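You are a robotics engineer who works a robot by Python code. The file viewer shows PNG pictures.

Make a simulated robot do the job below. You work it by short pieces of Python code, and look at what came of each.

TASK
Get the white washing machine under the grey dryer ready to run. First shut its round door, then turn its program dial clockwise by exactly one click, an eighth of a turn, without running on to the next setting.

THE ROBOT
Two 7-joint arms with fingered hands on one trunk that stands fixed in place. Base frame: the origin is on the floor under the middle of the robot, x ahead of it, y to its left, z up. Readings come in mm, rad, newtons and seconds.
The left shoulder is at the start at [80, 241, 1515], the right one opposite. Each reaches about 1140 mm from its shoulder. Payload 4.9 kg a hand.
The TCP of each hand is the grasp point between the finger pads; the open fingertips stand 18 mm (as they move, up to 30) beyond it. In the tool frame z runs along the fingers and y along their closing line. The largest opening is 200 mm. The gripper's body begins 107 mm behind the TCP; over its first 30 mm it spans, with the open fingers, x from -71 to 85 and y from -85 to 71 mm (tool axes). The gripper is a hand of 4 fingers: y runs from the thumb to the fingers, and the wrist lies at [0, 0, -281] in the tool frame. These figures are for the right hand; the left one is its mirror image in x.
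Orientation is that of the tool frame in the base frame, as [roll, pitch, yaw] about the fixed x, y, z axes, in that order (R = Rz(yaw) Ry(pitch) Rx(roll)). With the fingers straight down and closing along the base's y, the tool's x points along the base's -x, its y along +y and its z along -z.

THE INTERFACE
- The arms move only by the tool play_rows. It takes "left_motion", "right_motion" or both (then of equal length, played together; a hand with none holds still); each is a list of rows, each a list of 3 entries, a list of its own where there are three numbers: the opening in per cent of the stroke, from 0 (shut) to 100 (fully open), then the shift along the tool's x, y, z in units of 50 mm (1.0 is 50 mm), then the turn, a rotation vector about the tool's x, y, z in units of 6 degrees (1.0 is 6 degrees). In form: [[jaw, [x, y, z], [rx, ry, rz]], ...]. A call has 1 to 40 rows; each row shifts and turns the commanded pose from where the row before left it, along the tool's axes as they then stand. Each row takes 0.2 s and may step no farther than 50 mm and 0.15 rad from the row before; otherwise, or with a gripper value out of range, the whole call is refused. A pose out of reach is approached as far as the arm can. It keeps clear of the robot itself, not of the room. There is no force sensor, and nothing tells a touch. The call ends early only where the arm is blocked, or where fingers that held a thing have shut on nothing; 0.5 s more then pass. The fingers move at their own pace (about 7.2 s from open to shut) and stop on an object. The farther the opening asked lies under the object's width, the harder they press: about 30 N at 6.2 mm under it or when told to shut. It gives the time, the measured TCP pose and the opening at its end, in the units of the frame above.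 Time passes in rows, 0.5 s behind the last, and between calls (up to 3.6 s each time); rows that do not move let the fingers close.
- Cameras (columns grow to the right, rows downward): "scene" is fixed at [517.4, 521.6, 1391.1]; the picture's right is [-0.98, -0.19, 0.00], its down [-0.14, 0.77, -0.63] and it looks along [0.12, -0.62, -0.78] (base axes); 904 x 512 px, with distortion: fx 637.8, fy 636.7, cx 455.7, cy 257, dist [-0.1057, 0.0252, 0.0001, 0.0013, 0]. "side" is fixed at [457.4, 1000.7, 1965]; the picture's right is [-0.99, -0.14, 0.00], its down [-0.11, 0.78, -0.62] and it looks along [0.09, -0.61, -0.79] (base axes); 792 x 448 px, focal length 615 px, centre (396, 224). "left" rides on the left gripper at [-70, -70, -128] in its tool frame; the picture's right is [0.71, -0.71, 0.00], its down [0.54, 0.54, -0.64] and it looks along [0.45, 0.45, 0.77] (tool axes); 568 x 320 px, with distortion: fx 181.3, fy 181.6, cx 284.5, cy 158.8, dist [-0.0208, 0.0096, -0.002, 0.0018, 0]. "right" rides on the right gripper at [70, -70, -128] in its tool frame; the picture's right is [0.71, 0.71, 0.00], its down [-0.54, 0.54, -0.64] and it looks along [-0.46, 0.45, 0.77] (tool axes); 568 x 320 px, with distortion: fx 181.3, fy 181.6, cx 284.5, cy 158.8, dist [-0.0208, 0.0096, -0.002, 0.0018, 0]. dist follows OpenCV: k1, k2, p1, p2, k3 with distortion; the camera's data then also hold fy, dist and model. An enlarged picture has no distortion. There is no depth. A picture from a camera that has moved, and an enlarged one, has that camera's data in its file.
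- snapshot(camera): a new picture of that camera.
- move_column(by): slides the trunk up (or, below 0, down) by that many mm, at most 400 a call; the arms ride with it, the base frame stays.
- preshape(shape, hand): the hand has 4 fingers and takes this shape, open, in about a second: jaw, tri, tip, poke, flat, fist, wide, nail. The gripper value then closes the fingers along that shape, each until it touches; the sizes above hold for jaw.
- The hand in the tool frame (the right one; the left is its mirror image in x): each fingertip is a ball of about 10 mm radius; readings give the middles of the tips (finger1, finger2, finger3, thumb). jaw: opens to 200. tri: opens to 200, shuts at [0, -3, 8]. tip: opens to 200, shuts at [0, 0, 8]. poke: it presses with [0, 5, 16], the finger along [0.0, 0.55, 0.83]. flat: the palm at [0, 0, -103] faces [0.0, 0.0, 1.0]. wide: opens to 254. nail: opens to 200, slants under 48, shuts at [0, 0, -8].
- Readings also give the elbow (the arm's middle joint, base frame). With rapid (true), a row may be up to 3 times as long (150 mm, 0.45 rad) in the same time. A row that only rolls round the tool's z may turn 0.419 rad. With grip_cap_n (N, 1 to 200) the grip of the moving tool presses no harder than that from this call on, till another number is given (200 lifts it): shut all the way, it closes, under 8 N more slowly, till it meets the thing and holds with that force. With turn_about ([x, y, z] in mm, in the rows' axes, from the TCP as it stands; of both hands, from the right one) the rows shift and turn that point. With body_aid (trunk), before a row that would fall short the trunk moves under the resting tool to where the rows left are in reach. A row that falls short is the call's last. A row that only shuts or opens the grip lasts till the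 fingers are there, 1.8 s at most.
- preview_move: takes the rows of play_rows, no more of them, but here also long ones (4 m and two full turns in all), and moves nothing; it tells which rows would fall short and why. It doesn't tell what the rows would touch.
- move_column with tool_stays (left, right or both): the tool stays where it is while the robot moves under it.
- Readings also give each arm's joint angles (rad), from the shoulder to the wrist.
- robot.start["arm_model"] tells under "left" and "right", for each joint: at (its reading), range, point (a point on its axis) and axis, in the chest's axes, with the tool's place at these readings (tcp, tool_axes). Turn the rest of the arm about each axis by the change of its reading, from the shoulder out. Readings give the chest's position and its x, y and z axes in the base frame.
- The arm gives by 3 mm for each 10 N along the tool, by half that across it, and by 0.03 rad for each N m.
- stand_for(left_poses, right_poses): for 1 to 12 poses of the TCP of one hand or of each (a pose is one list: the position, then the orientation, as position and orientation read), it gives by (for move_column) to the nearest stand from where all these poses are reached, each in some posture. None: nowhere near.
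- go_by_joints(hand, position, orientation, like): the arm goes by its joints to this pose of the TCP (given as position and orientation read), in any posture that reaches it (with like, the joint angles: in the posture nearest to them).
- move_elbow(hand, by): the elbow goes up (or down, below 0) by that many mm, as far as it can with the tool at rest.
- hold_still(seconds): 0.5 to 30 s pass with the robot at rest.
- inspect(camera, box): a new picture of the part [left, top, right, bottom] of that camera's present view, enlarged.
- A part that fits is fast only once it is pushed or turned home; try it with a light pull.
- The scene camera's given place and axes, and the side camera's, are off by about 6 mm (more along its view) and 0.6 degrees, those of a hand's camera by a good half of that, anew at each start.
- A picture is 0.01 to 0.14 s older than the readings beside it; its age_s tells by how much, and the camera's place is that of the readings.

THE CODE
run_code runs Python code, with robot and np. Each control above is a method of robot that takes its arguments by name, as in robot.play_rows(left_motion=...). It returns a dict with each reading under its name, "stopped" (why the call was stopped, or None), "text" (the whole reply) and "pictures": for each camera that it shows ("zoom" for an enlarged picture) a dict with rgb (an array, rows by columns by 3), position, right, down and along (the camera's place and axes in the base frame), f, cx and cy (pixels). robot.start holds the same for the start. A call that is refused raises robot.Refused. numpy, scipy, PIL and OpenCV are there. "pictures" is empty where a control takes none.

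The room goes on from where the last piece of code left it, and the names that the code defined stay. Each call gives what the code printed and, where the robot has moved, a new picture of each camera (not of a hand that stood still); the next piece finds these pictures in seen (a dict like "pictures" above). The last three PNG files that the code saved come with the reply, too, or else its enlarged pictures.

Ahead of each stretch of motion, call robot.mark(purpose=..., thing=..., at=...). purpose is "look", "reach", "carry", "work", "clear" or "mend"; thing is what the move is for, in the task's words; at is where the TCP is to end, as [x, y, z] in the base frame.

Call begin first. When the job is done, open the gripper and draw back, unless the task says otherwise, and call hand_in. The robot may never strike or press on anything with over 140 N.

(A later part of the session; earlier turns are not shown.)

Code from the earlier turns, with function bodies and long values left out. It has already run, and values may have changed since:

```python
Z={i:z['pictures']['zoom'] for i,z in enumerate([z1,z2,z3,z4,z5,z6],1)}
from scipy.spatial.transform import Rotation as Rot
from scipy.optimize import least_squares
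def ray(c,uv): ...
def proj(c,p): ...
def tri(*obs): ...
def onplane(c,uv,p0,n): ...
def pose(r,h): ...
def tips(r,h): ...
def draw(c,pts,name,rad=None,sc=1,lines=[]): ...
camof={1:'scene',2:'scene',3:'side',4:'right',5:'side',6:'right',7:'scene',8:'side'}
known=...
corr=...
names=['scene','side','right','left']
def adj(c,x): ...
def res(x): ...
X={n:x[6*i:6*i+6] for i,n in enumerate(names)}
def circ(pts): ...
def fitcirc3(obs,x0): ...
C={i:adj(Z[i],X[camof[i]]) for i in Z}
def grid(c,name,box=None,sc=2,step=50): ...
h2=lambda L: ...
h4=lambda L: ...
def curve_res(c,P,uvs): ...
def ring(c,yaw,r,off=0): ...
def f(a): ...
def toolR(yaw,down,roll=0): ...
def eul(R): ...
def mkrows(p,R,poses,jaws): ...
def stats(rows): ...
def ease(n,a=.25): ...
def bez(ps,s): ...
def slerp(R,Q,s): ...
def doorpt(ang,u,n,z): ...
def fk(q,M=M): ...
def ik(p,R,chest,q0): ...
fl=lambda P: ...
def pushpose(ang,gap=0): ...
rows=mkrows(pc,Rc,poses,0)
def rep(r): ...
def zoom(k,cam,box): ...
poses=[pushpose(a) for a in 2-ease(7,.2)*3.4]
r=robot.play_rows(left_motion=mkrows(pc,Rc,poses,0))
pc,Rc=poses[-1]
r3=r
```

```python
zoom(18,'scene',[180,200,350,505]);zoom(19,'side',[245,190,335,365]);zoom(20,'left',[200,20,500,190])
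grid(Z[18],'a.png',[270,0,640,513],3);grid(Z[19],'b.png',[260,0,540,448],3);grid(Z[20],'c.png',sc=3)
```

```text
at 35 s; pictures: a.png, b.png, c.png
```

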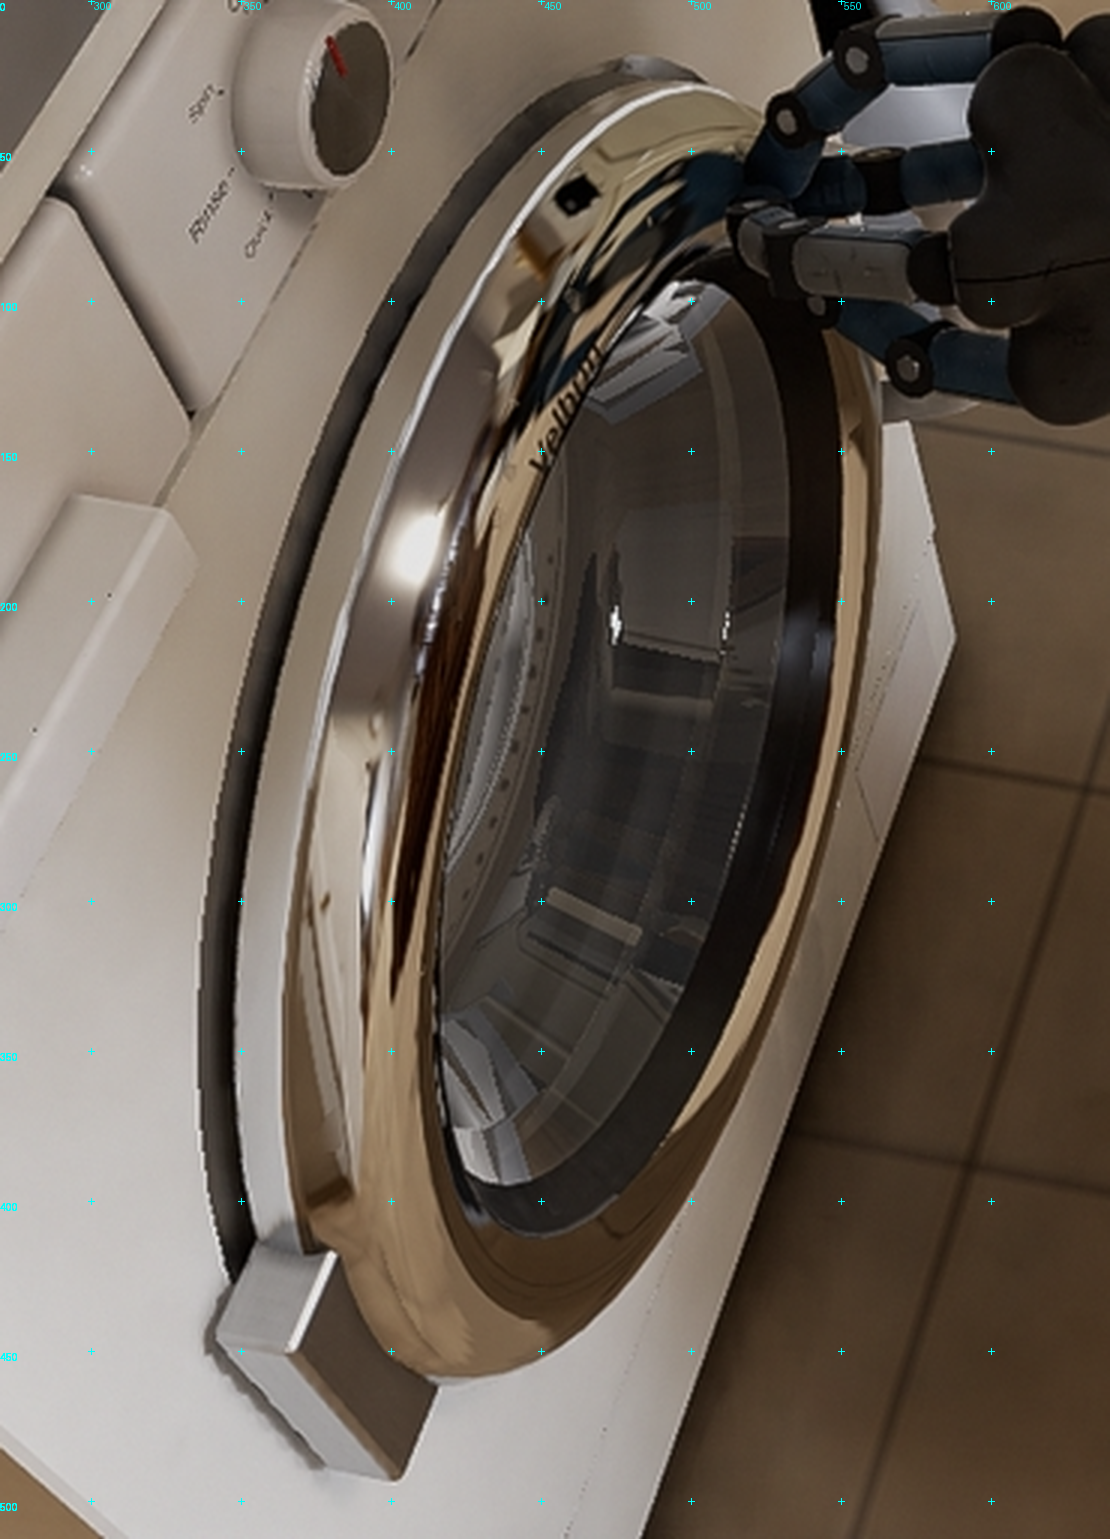

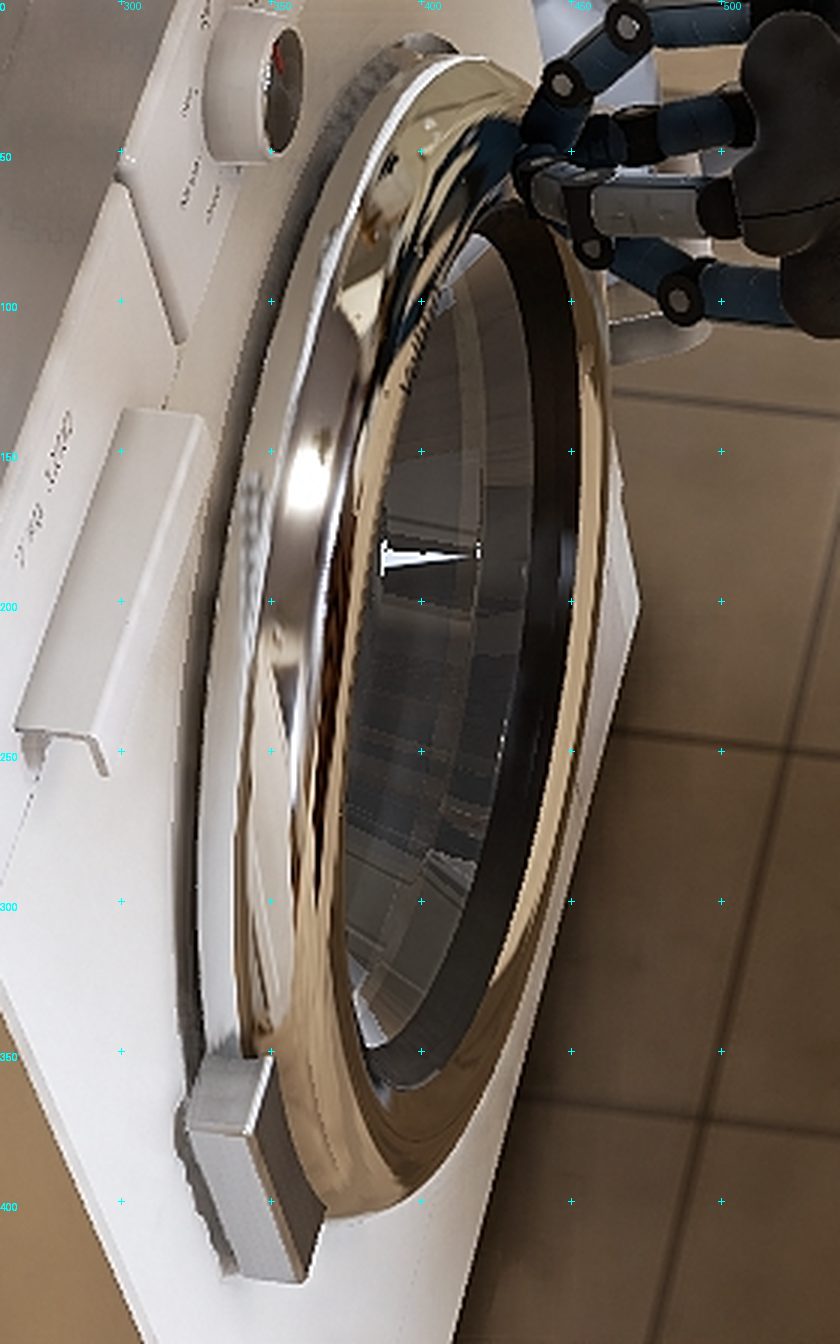

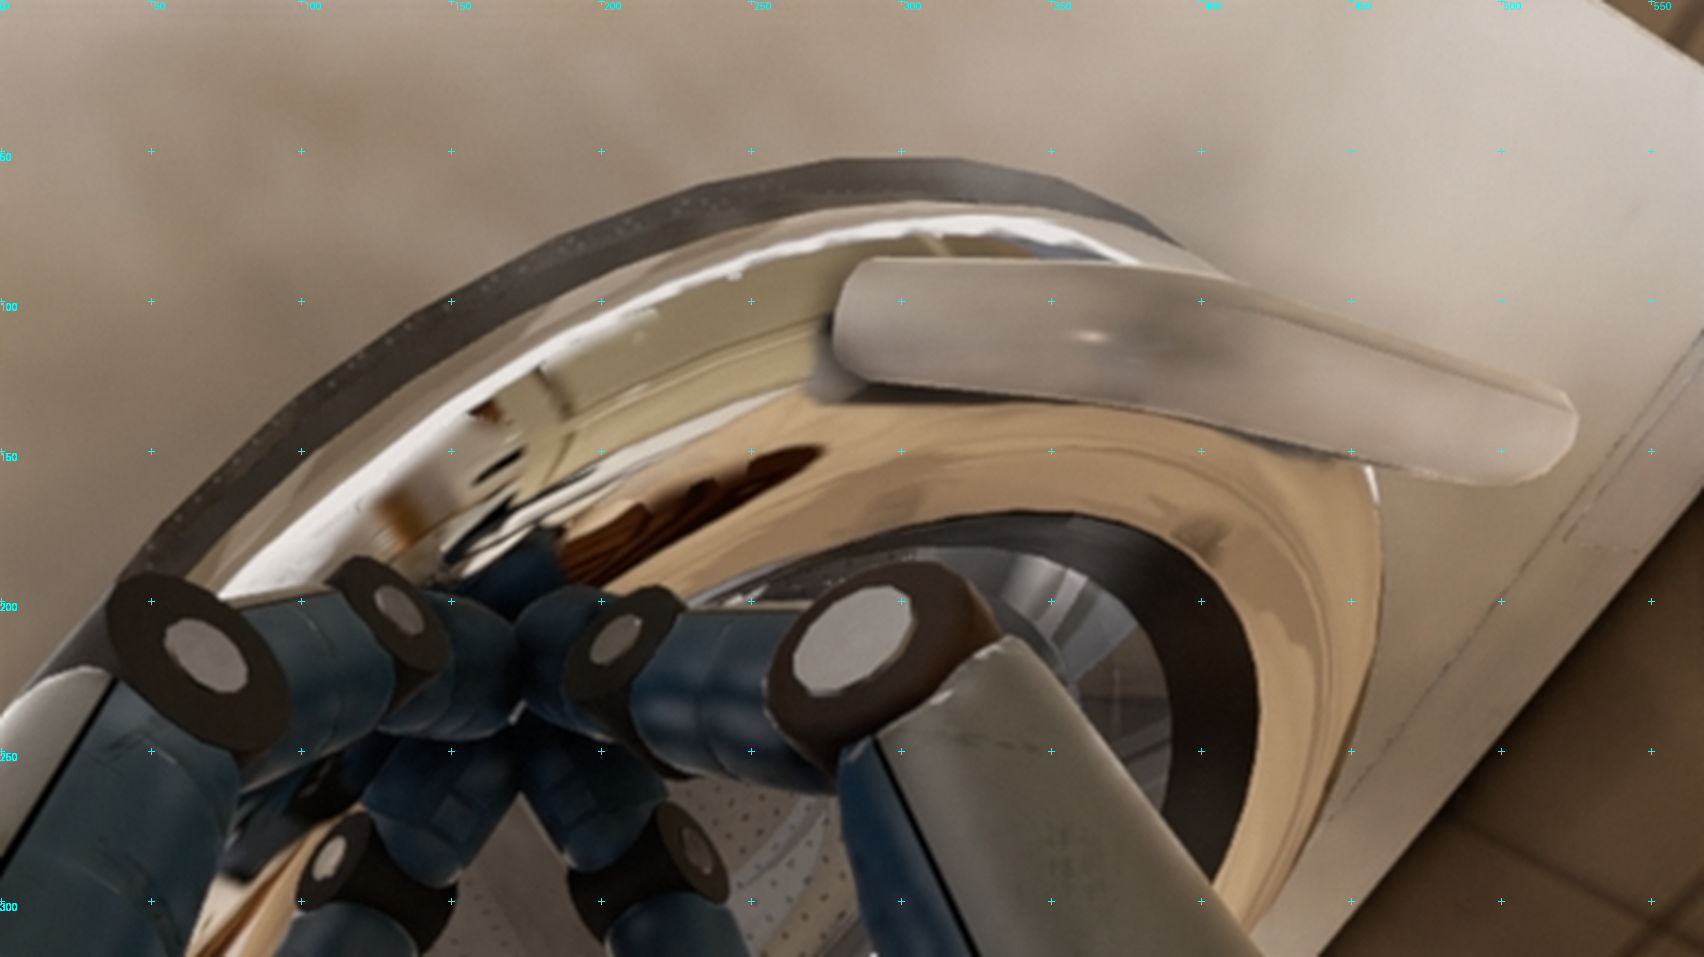

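```python
a3=lambda L,o:[(u/3-.5+o,v/3-.5) for u,v in L]
bez_o=[(18,a3([(225,1270),(203,1170),(197,1050),(203,900),(233,700),(290,500),(370,310),(460,175),(545,92)],270))]
door_o=[(18,a3([(252,1230),(237,1120),(234,1000),(245,850),(272,680),(325,500),(405,315),(490,195),(570,120),(640,86)],270))]
door_i=[(18,a3([(838,400),(841,500),(833,700),(790,880),(720,1050),(640,1175),(540,1238),(470,1200),(441,1050),(447,800),(490,620),(600,370)],270))]
def f(a):
    r=[]
    for i,uvs in bez_o:r+=curve_res(C[i],ring([a[0],52,449],np.pi,a[1]),uvs)
    c=np.array([a[2],52,449])
    for i,uvs in door_o:r+=curve_res(C[i],ring(c,a[3],a[4]),uvs)
    for i,uvs in door_i:r+=curve_res(C[i],ring(c,a[3],a[5],a[6]),uvs)
    return np.array(r)
s=least_squares(f,[935,228,926,np.pi,220,170,35],x_scale=[1,1,1,.005,1,1,1],diff_step=1e-4);print(s.x,np.degrees(s.x[3])-180,s.fun.round(1))
# front yaw from bottom edge of washer and top edge
for z in(30,):
    a,b=[onplane(C[18],uv,[0,0,z],[0,0,1]) for uv in a3([(957,638),(642,1535)],270)];print(a,b,np.degrees(np.arctan2(b[0]-a[0],b[1]-a[1])))
zoom(21,'left',[5,185,145,285]);grid(Z[21],'a.png')
zoom(22,'scene',[165,170,265,260]);grid(Z[22],'b.png',[200,0,700,513],2)
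zoom(23,'left',[0,50,110,130]);grid(Z[23],'c.png')
```

```text
[932.889 228.971 926.705   3.141 220.809 169.793  34.692] -0.022477132290617874 [-0.7 -0.6 -1.2 -0.6  0.4  0.6  1.3  0.4  0.6 -0.3 -1.2 -1.1 -0.6  1.   1.2  1.6 -0.3 -0.9  0.8  0.3 -1.   2.2  1.9  0.2 -0.8 -1.8  1.3 -1.4  1.4  0.9 -0.1]
[ 936.195 -243.676   30.   ] [936.258 207.173  30.   ] 0.007987072089100667
at 38 s; pictures: a.png, b.png, c.png
```

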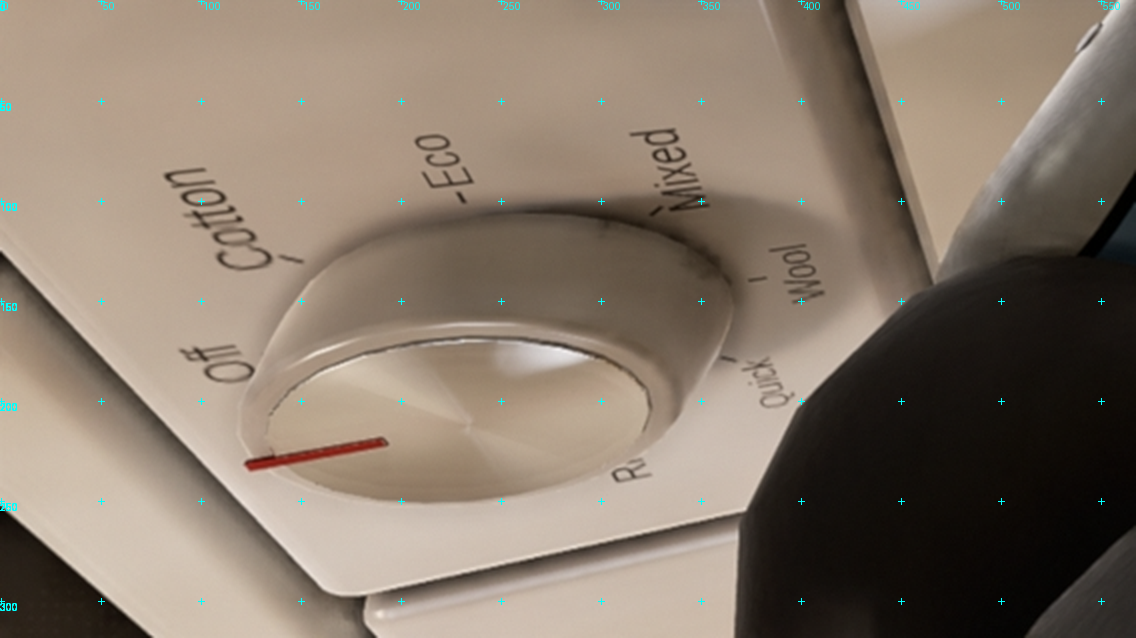

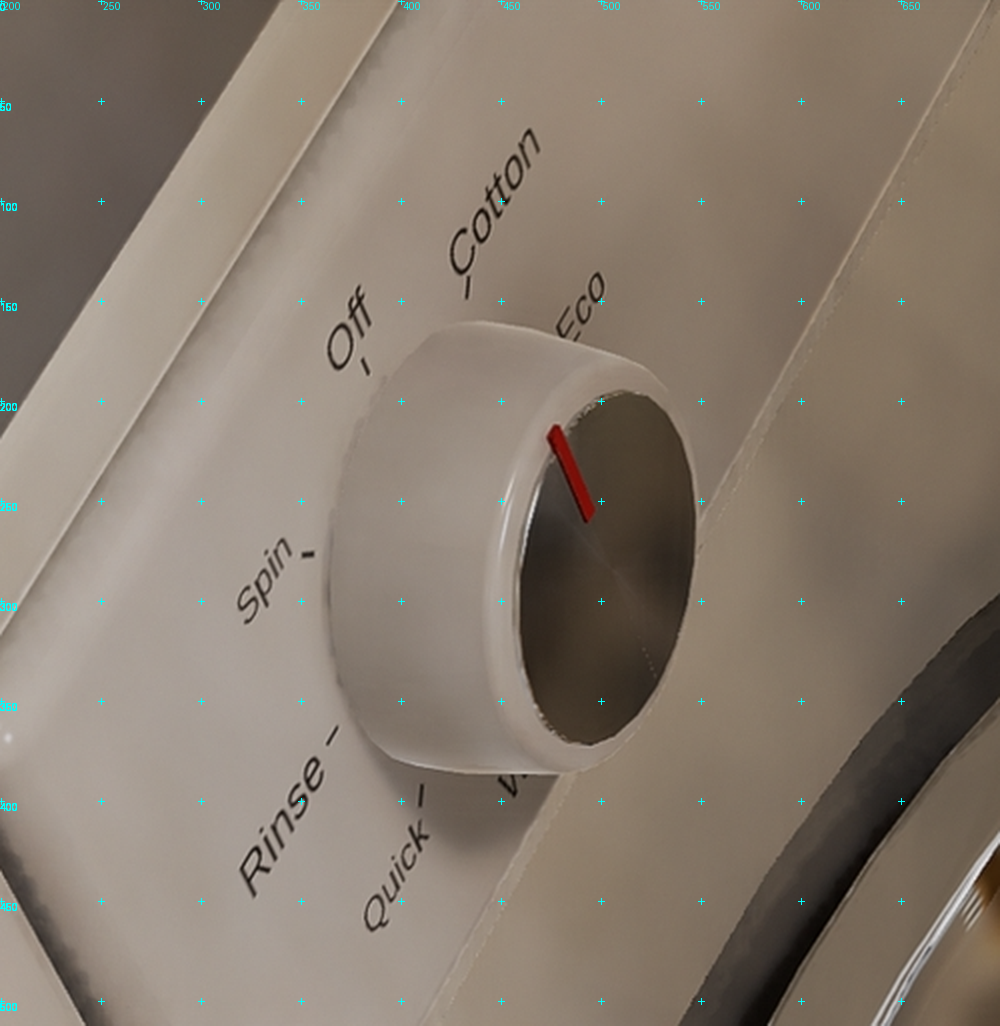

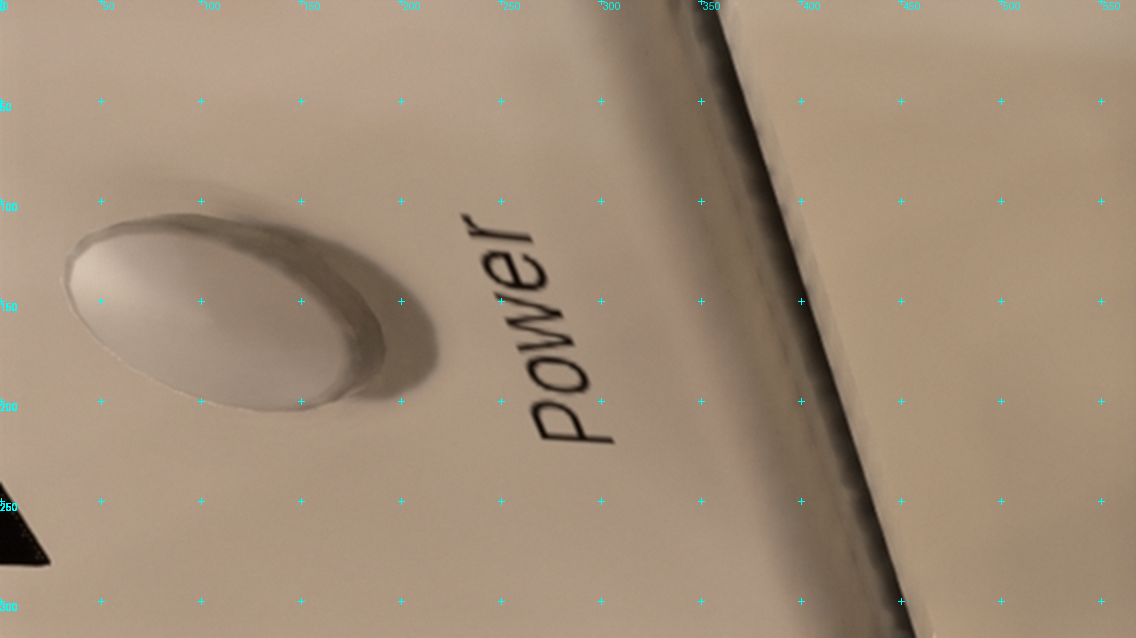

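```python
o2=lambda u,v,o=0:(u/2-.5+o,v/2-.5)
# dial features: ticks 0..7 clockwise from Off; 'c' face centre; 'ri','ro' red mark ends
dobs={
12:{'c':o2(552,313),'ri':o2(503,307),'ro':o2(416,300),7:o2(471,422),6:o2(589,468),5:o2(696,437),4:o2(735,353),3:o2(686,259)},
13:{'c':o2(503,404),'ri':o2(424,418),'ro':o2(292,438),1:o2(338,243),2:o2(499,185),3:o2(682,205),4:o2(776,277),5:o2(747,357)},
21:{'c':o2(470,426),'ri':o2(387,442),'ro':o2(246,466),1:o2(291,260),2:o2(462,198),3:o2(655,212),4:o2(757,280),5:o2(728,359)},
22:{'ri':o2(591,516,200),'ro':o2(554,429,200),0:o2(365,367,200),1:o2(468,288,200),7:o2(308,554,200),6:o2(333,735,200),5:o2(421,796,200)},
6:{'ri':(299.5,182),'ro':(298.5,205),7:(302,222),1:(251,202)},
5:{'ri':(360,222),'ro':(355,200),7:(298,235),1:(323,165)}}
def dpt(a,k):
    xp,y,z,rt,h,ri,ro,hr=a
    if k=='c':return np.array([xp-h,y,z])
    if k=='ri':return np.array([xp-hr,y,z+ri])
    if k=='ro':return np.array([xp-hr,y,z+ro])
    return np.array([xp,y-rt*np.sin(k*np.pi/4),z+rt*np.cos(k*np.pi/4)])
corr['power']=[(1,(592,33)),(5,(414,34)),(6,(91,40)),(23,o2(533,325))]
corr['corner']=[(2,(437,38.5)),(10,(289,53)),(4,(182,11)),(18,a3([(957,638)],270)[0])]
Z['l3']=r3['pictures']['left'] if 'left' in r3['pictures'] else seen['left'];camof['l3']='left'
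corr['corner'].append(('l3',(545,56)))
keys=['power','corner','h3','V','spout']
def res(x):
    r=[];X={n:x[6*i:6*i+6] for i,n in enumerate(names)}
    for n in names:
        s=1 if n in('scene','side') else .6
        r+=list(X[n][:3]/(np.array([4,4,7])*s))+list(X[n][3:]/(0.007*s))
    for i,uv,p in known:
        c=adj(Z[i],X[camof[i]]);z=np.linalg.norm(p-c['position'])
        r+=list((proj(c,p)[0]-uv)/np.hypot(1,2*c['f']/z))
    nk=24+3*len(keys);a=x[nk:nk+8];E=x[nk+8:].reshape(-1,6)
    r+=list((E/np.array([.6,.6,.6,.002,.002,.002])).ravel())
    def cam(i):
        c=adj(Z[i],X[camof[i]])
        return adj(c,E[grp[i]]) if i in grp else c
    for j,k in enumerate(keys):
        p=x[24+3*j:27+3*j]
        for i,uv in corr[k]: r+=list((proj(cam(i),p)[0]-uv)/(4 if i==23 else 1.5))
    for i,o in dobs.items():
        c=cam(i)
        for k,uv in o.items(): r+=list((proj(c,dpt(a,k))[0]-uv)/1.)
    return np.array(r)
grp={12:0,13:1,21:2,23:2,'l3':2}
def BA():
    global X,A,C
    x0=np.concatenate([np.zeros(24)]+[tri(*[(Z[i],uv) for i,uv in corr[k]])[0] for k in keys]+[[926,55,779,30,20,8,22,21],np.zeros(6*(max(grp.values())+1))])
    s=least_squares(res,x0,x_scale='jac',loss='soft_l1');x=s.x;nk=24+3*len(keys)
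    X={n:x[6*i:6*i+6] for i,n in enumerate(names)};A=x[nk:nk+8]
    print(s.cost,X,'\n',A,np.sqrt(np.diag(np.linalg.inv(s.jac.T@s.jac)))[nk:nk+8],'\n',x[24:nk],x[nk+8:]);print(s.fun.round(1))
    C={i:adj(Z[i],X[camof[i]]) for i in Z}
BA()
L=[ring([A[0]-1,A[1],A[2]],np.pi,26),ring([A[0]-A[4]+3,A[1],A[2]],np.pi,23.5),ring([A[0]-A[4],A[1],A[2]],np.pi,20)]
draw(C[22],[],'a.png',None,2,L)
```

```text
15.42231126942763 {'scene': array([-0.156,  7.701, -4.232, -0.01 ,  0.006, -0.008]), 'side': array([ 0.277, -0.633,  4.414, -0.004, -0.005,  0.008]), 'right': array([-1.118, -1.405, -1.229,  0.003,  0.   ,  0.005]), 'left': array([-4.718,  0.478, -4.311, -0.001, -0.   ,  0.001])} 
 [927.926  54.495 777.977  29.541  20.274   8.888  23.414  20.518] [1.237 1.336 1.802 0.119 0.275 0.17  0.184 0.155] 
 [ 928.178  -99.288  744.098  936.003 -245.619   26.709  916.85   298.434  388.092  714.56   209.     645.098  778.502 -501.822  256.658] [ 0.085 -0.122  0.021  0.     0.001  0.001  0.031 -0.122  0.162  0.     0.     0.    -0.273  0.301 -0.261 -0.001 -0.001 -0.001]
[-0.   1.9 -0.6 -1.5  0.8 -1.2  0.1 -0.2  0.6 -0.6 -0.6  1.2 -0.5 -0.6 -0.3  0.6  0.   1.3 -2.   0.2 -1.  -0.2 -0.   0.3 -0.1  0.  -0.2 -0.2  0.1 -0.1  0.2
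 -0.4  0.3 -0.5  0.2 -0.3 -0.1  0.1  0.3  0.5  0.   0.7  0.2  0.3 -0.1 -0.3  0.1  0.6  0.1 -0.2  0.   0.2  0.3  0.4  0.1 -0.2  0.3  0.1  0.2  0.1 -0.5  0.5
 -0.4 -0.4 -0.6 -0.4 -0.2 -0.4  0.4 -0.  -0.9 -0.3  0.2  1.8  0.2  0.2 -0.2 -0.   0.8  0.2  0.  -0.2 -0.1 -0.6  0.   0.  -0.1 -0.1  0.1  0.1 -0.3 -0.2  0.1
  0.1 -0.1  0.1  0.2 -0.2 -0.9  0.3  0.  -0.3  0.6 -0.2 -0.2 -0.2 -0.   0.5  0.1 -0.1  0.1  0.1 -0.3 -0.2  0.3 -0.4 -0.1  0.2  0.3 -0.1 -0.1  0.3  0.1 -0.4
  0.  -0.1 -0.2  0.6 -0.6 -0.3 -0.2 -0.2  0.   0.6  0.5 -0.2 -0.8  0.2  0.4 -0.3  0.1 -0.2  0.2  0.3 -0.2  0.5 -0.1  0.6  0.3 -0.4  0.1 -0.3 -0.1  0.3 -0.3
 -0.2  0.3 -0.3  0.2 -0.2  0.1  1.  -0.6 -0.4  0.4 -0.2 -0.  -0.3 -0.4  0.5  0.1  0.4  0.1 -0.4]
at 38 s; pictures: a.png
```

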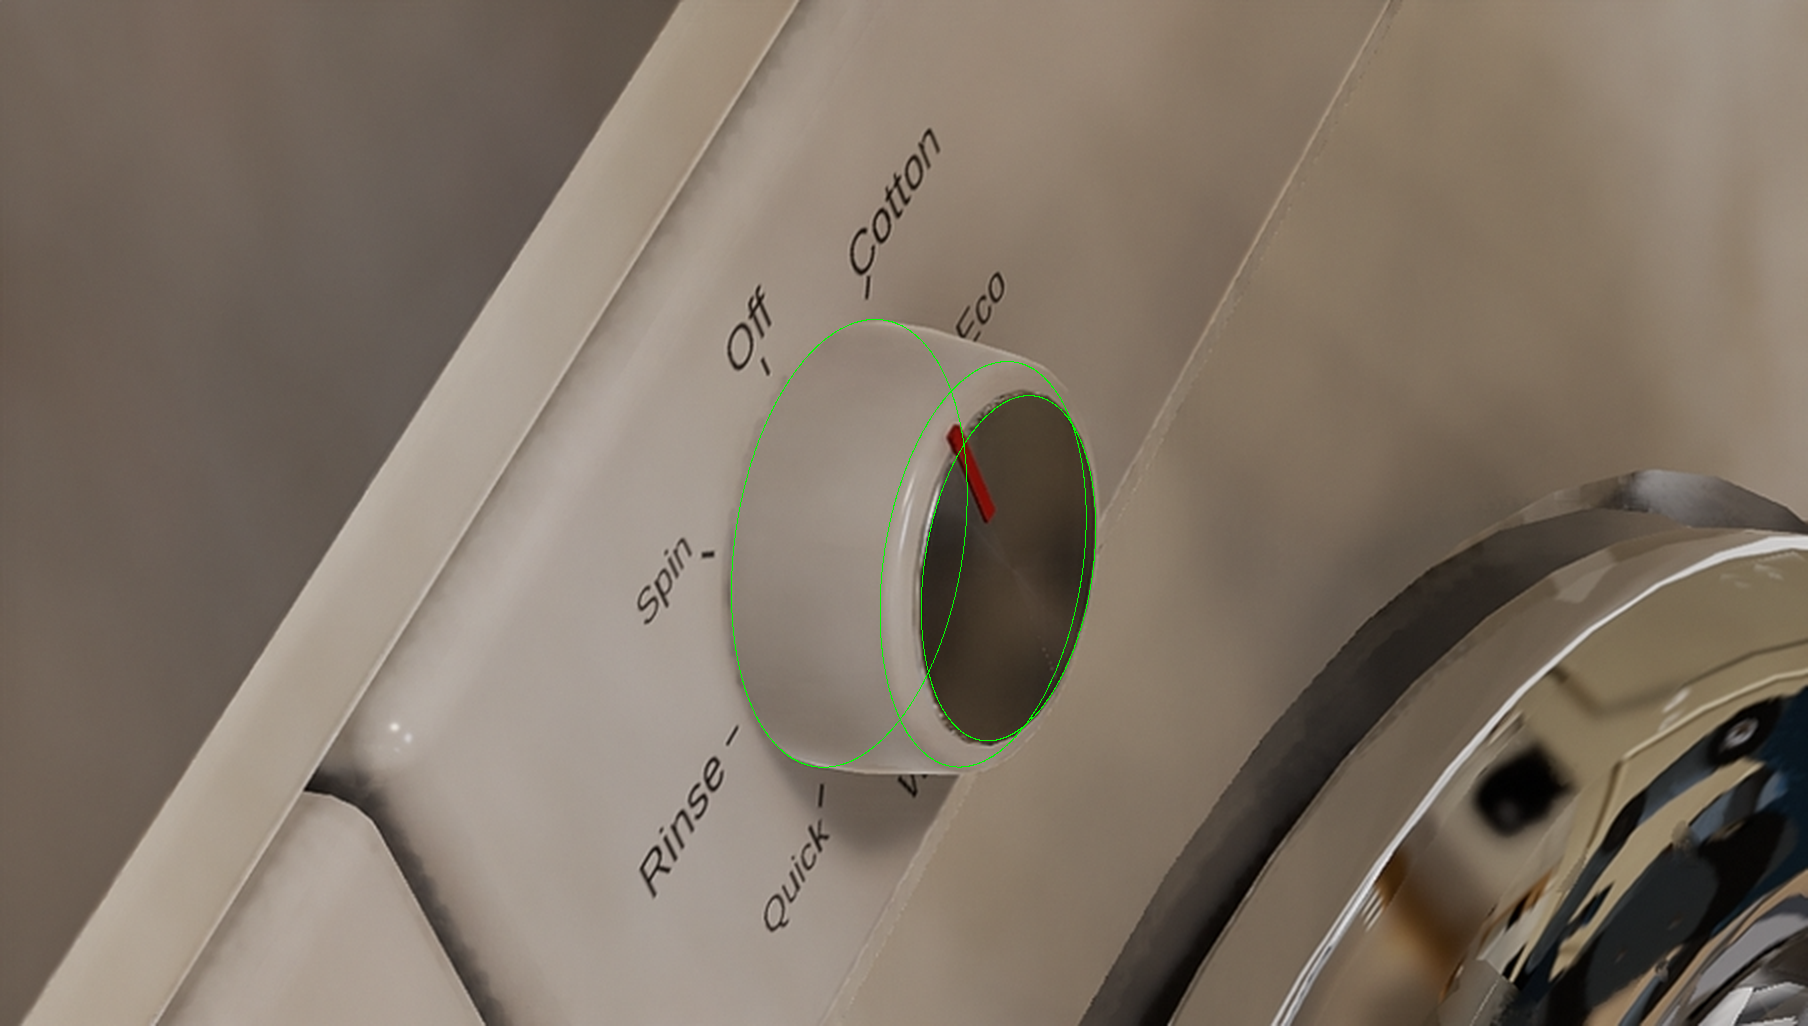

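```python
pg=np.array([876,A[1],A[2]]);Rg=toolR(0,0,30)
robot.mark(purpose='reach',thing='program dial',at=[907.,float(A[1]),float(A[2])])
ss=ease(18,.25)
poses=[(bez([pc,[785,-68,605],[790,A[1],A[2]],pg],s),slerp(Rc,Rg,min(1,s*1.1))) for s in ss]
rows=mkrows(pc,Rc,poses,[0,0,0]+[35]*15);print(stats(rows))
r=robot.play_rows(left_motion=rows);pc,Rc=poses[-1];rep(r);r4=r
zoom(24,'left',[215,70,355,200]);zoom(25,'scene',[165,160,305,280]);zoom(26,'side',[240,165,330,240])
rr=robot.snapshot(camera='left');print(rr['text'])
T=tips(r,'left');print(T)
L=[ring([A[0]-1,A[1],A[2]],np.pi,26),ring([A[0]-A[4],A[1],A[2]],np.pi,20)]
draw(C[24],T,'a.png',10,3,L);draw(C[25],T,'b.png',10,2,L);draw(C[26],T,'c.png',10,2,L)
```

```text
(18, np.float64(25.06478404893821), np.float64(0.031251728950599626))
t 42.5 stopped None pos [878.3  54.5 779. ] err [2.3   0.005 1.023] rot err deg [0.006 0.236 0.125] 
 w 70.8 [[-45.4, -0.6, 8.2], [0.2, 45.2, 7.6], [45.4, 0.2, 8.6], [0.4, -44.6, 7.9]] 
 q [0.026, 0.23, -0.459, 1.546, -1.103, -0.476, 2.21] chest [5.5, -0.1, 1174.7]
taken
[[886.687  31.212 817.937]
 [885.904  93.71  801.485]
 [886.713  77.476 739.802]
 [886.193  16.14  756.241]]
at 43 s; pictures: scene, left, side, a.png, b.png, c.png
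```

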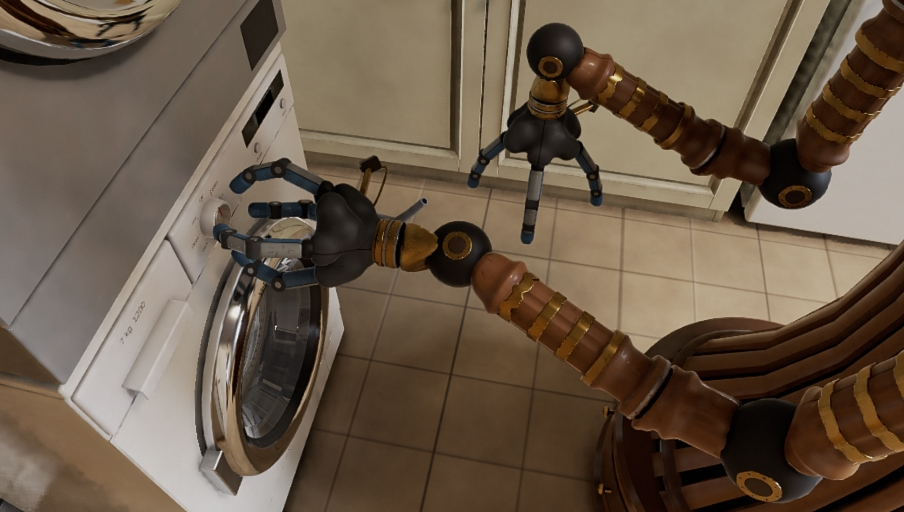

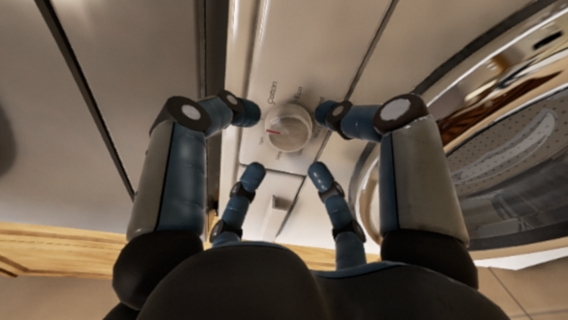

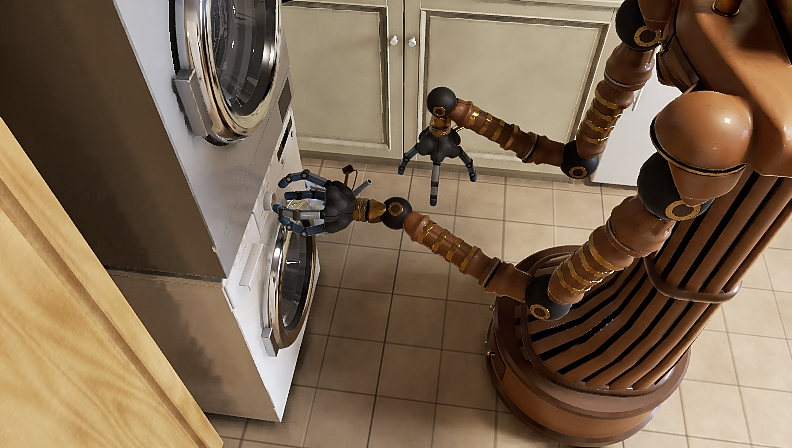

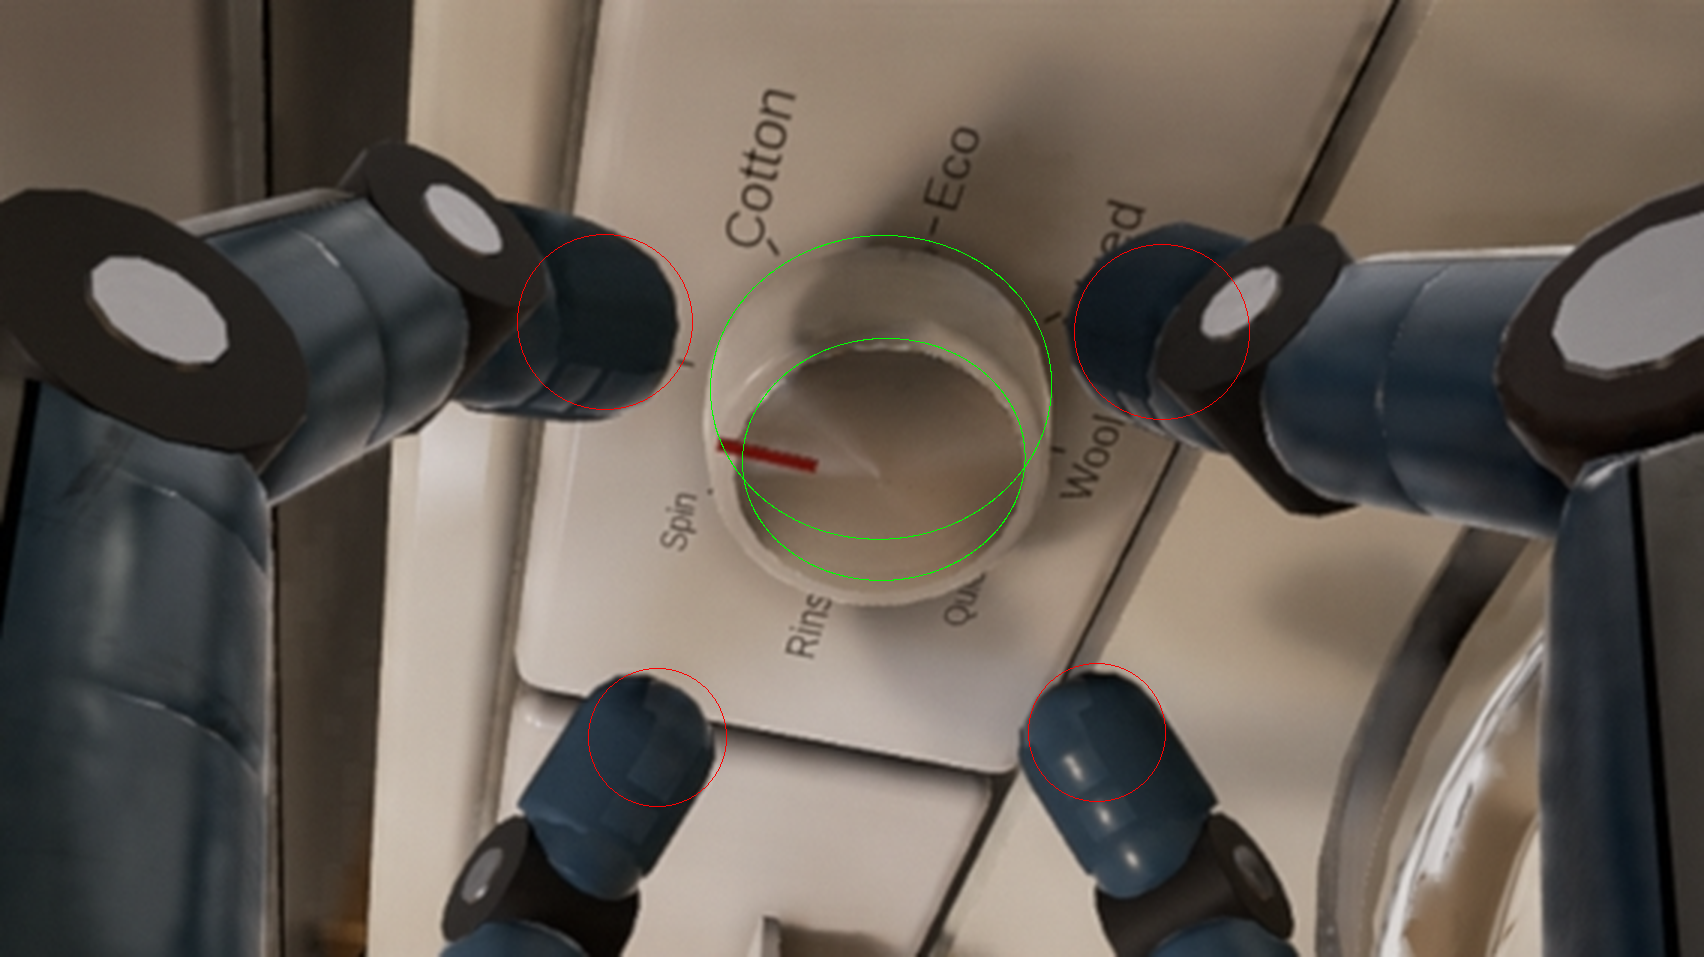

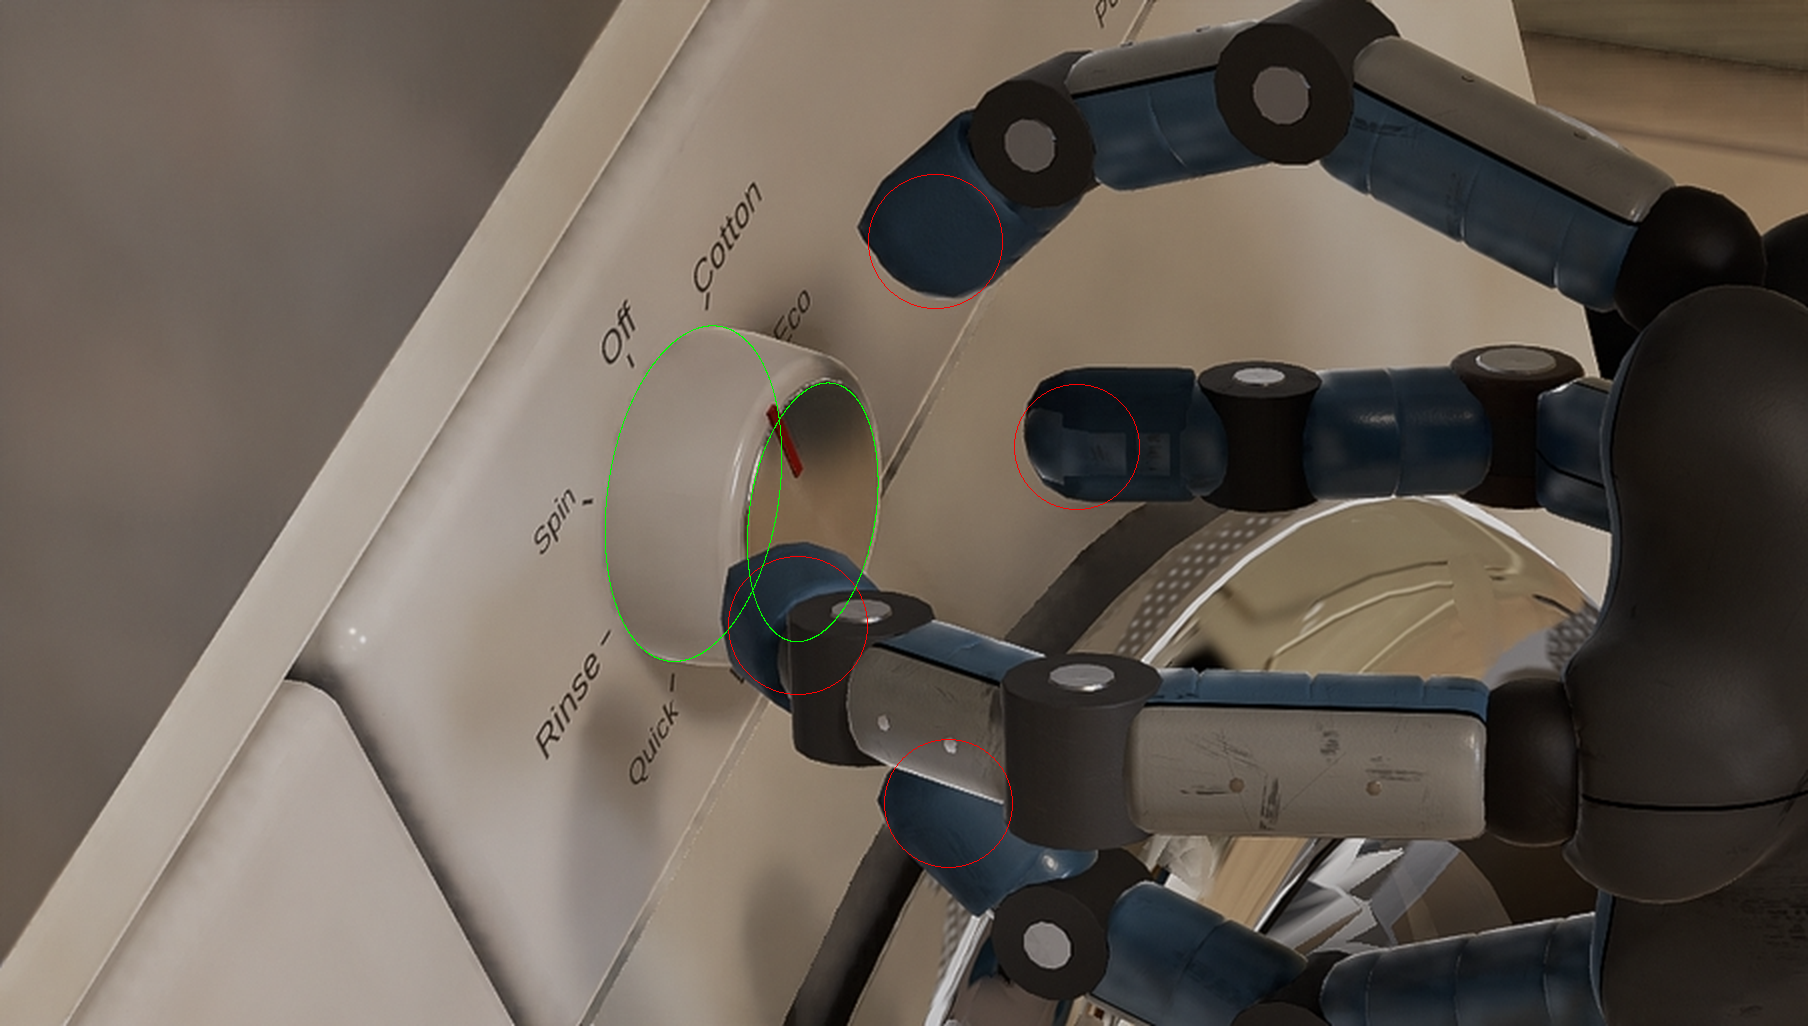

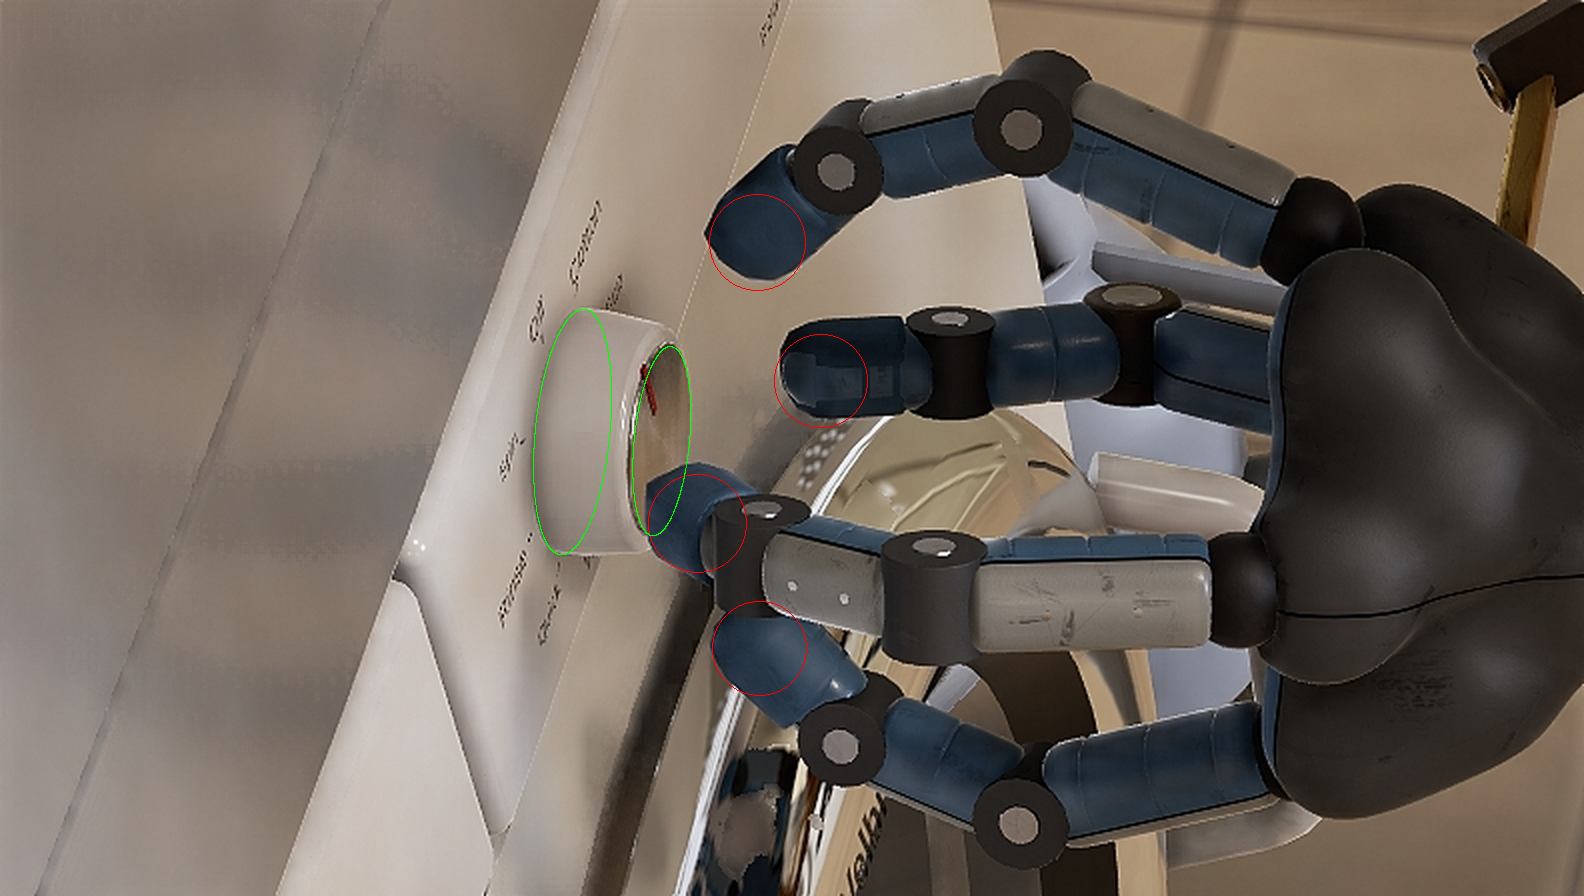

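```python
pm,Rm=pose(r,'left');pc=pm.copy()
pd=np.array([906.8,56.2,777.5])
robot.mark(purpose='reach',thing='program dial',at=fl(pd))
poses=[(bez([pc,pd],s),Rc) for s in ease(5,.25)]+[(pd,Rc)]
rows=mkrows(pc,Rc,poses,[35,35,35,32,30,21])
r=robot.play_rows(left_motion=rows,grip_cap_n=25);pc,Rc=poses[-1];rep(r);r5=r
print(tips(r,'left'))
zoom(27,'left',[230,95,340,200]);zoom(28,'scene',[165,170,285,270]);zoom(29,'side',[240,165,330,240]);
```

```text
t 45.1 stopped None pos [907.7  54.7 776.7] err [ 0.9 -1.5 -0.8] rot err deg [0.014 0.266 0.239] 
 w 47.2 [[-30.5, -0.3, 7.0], [-0.4, 29.9, 7.7], [30.8, -0.1, 6.9], [0.1, -31.3, 6.8]] 
 q [0.014, 0.295, -0.447, 1.461, -1.122, -0.463, 2.258] chest [4.6, -0.8, 1173.5]
[[914.841  39.096 802.87 ]
 [915.409  80.346 792.072]
 [914.457  70.139 750.012]
 [914.492  27.724 760.822]]
at 45 s; pictures: scene, left, side, 064_zoom.png, 065_zoom.png, 066_zoom.png
```

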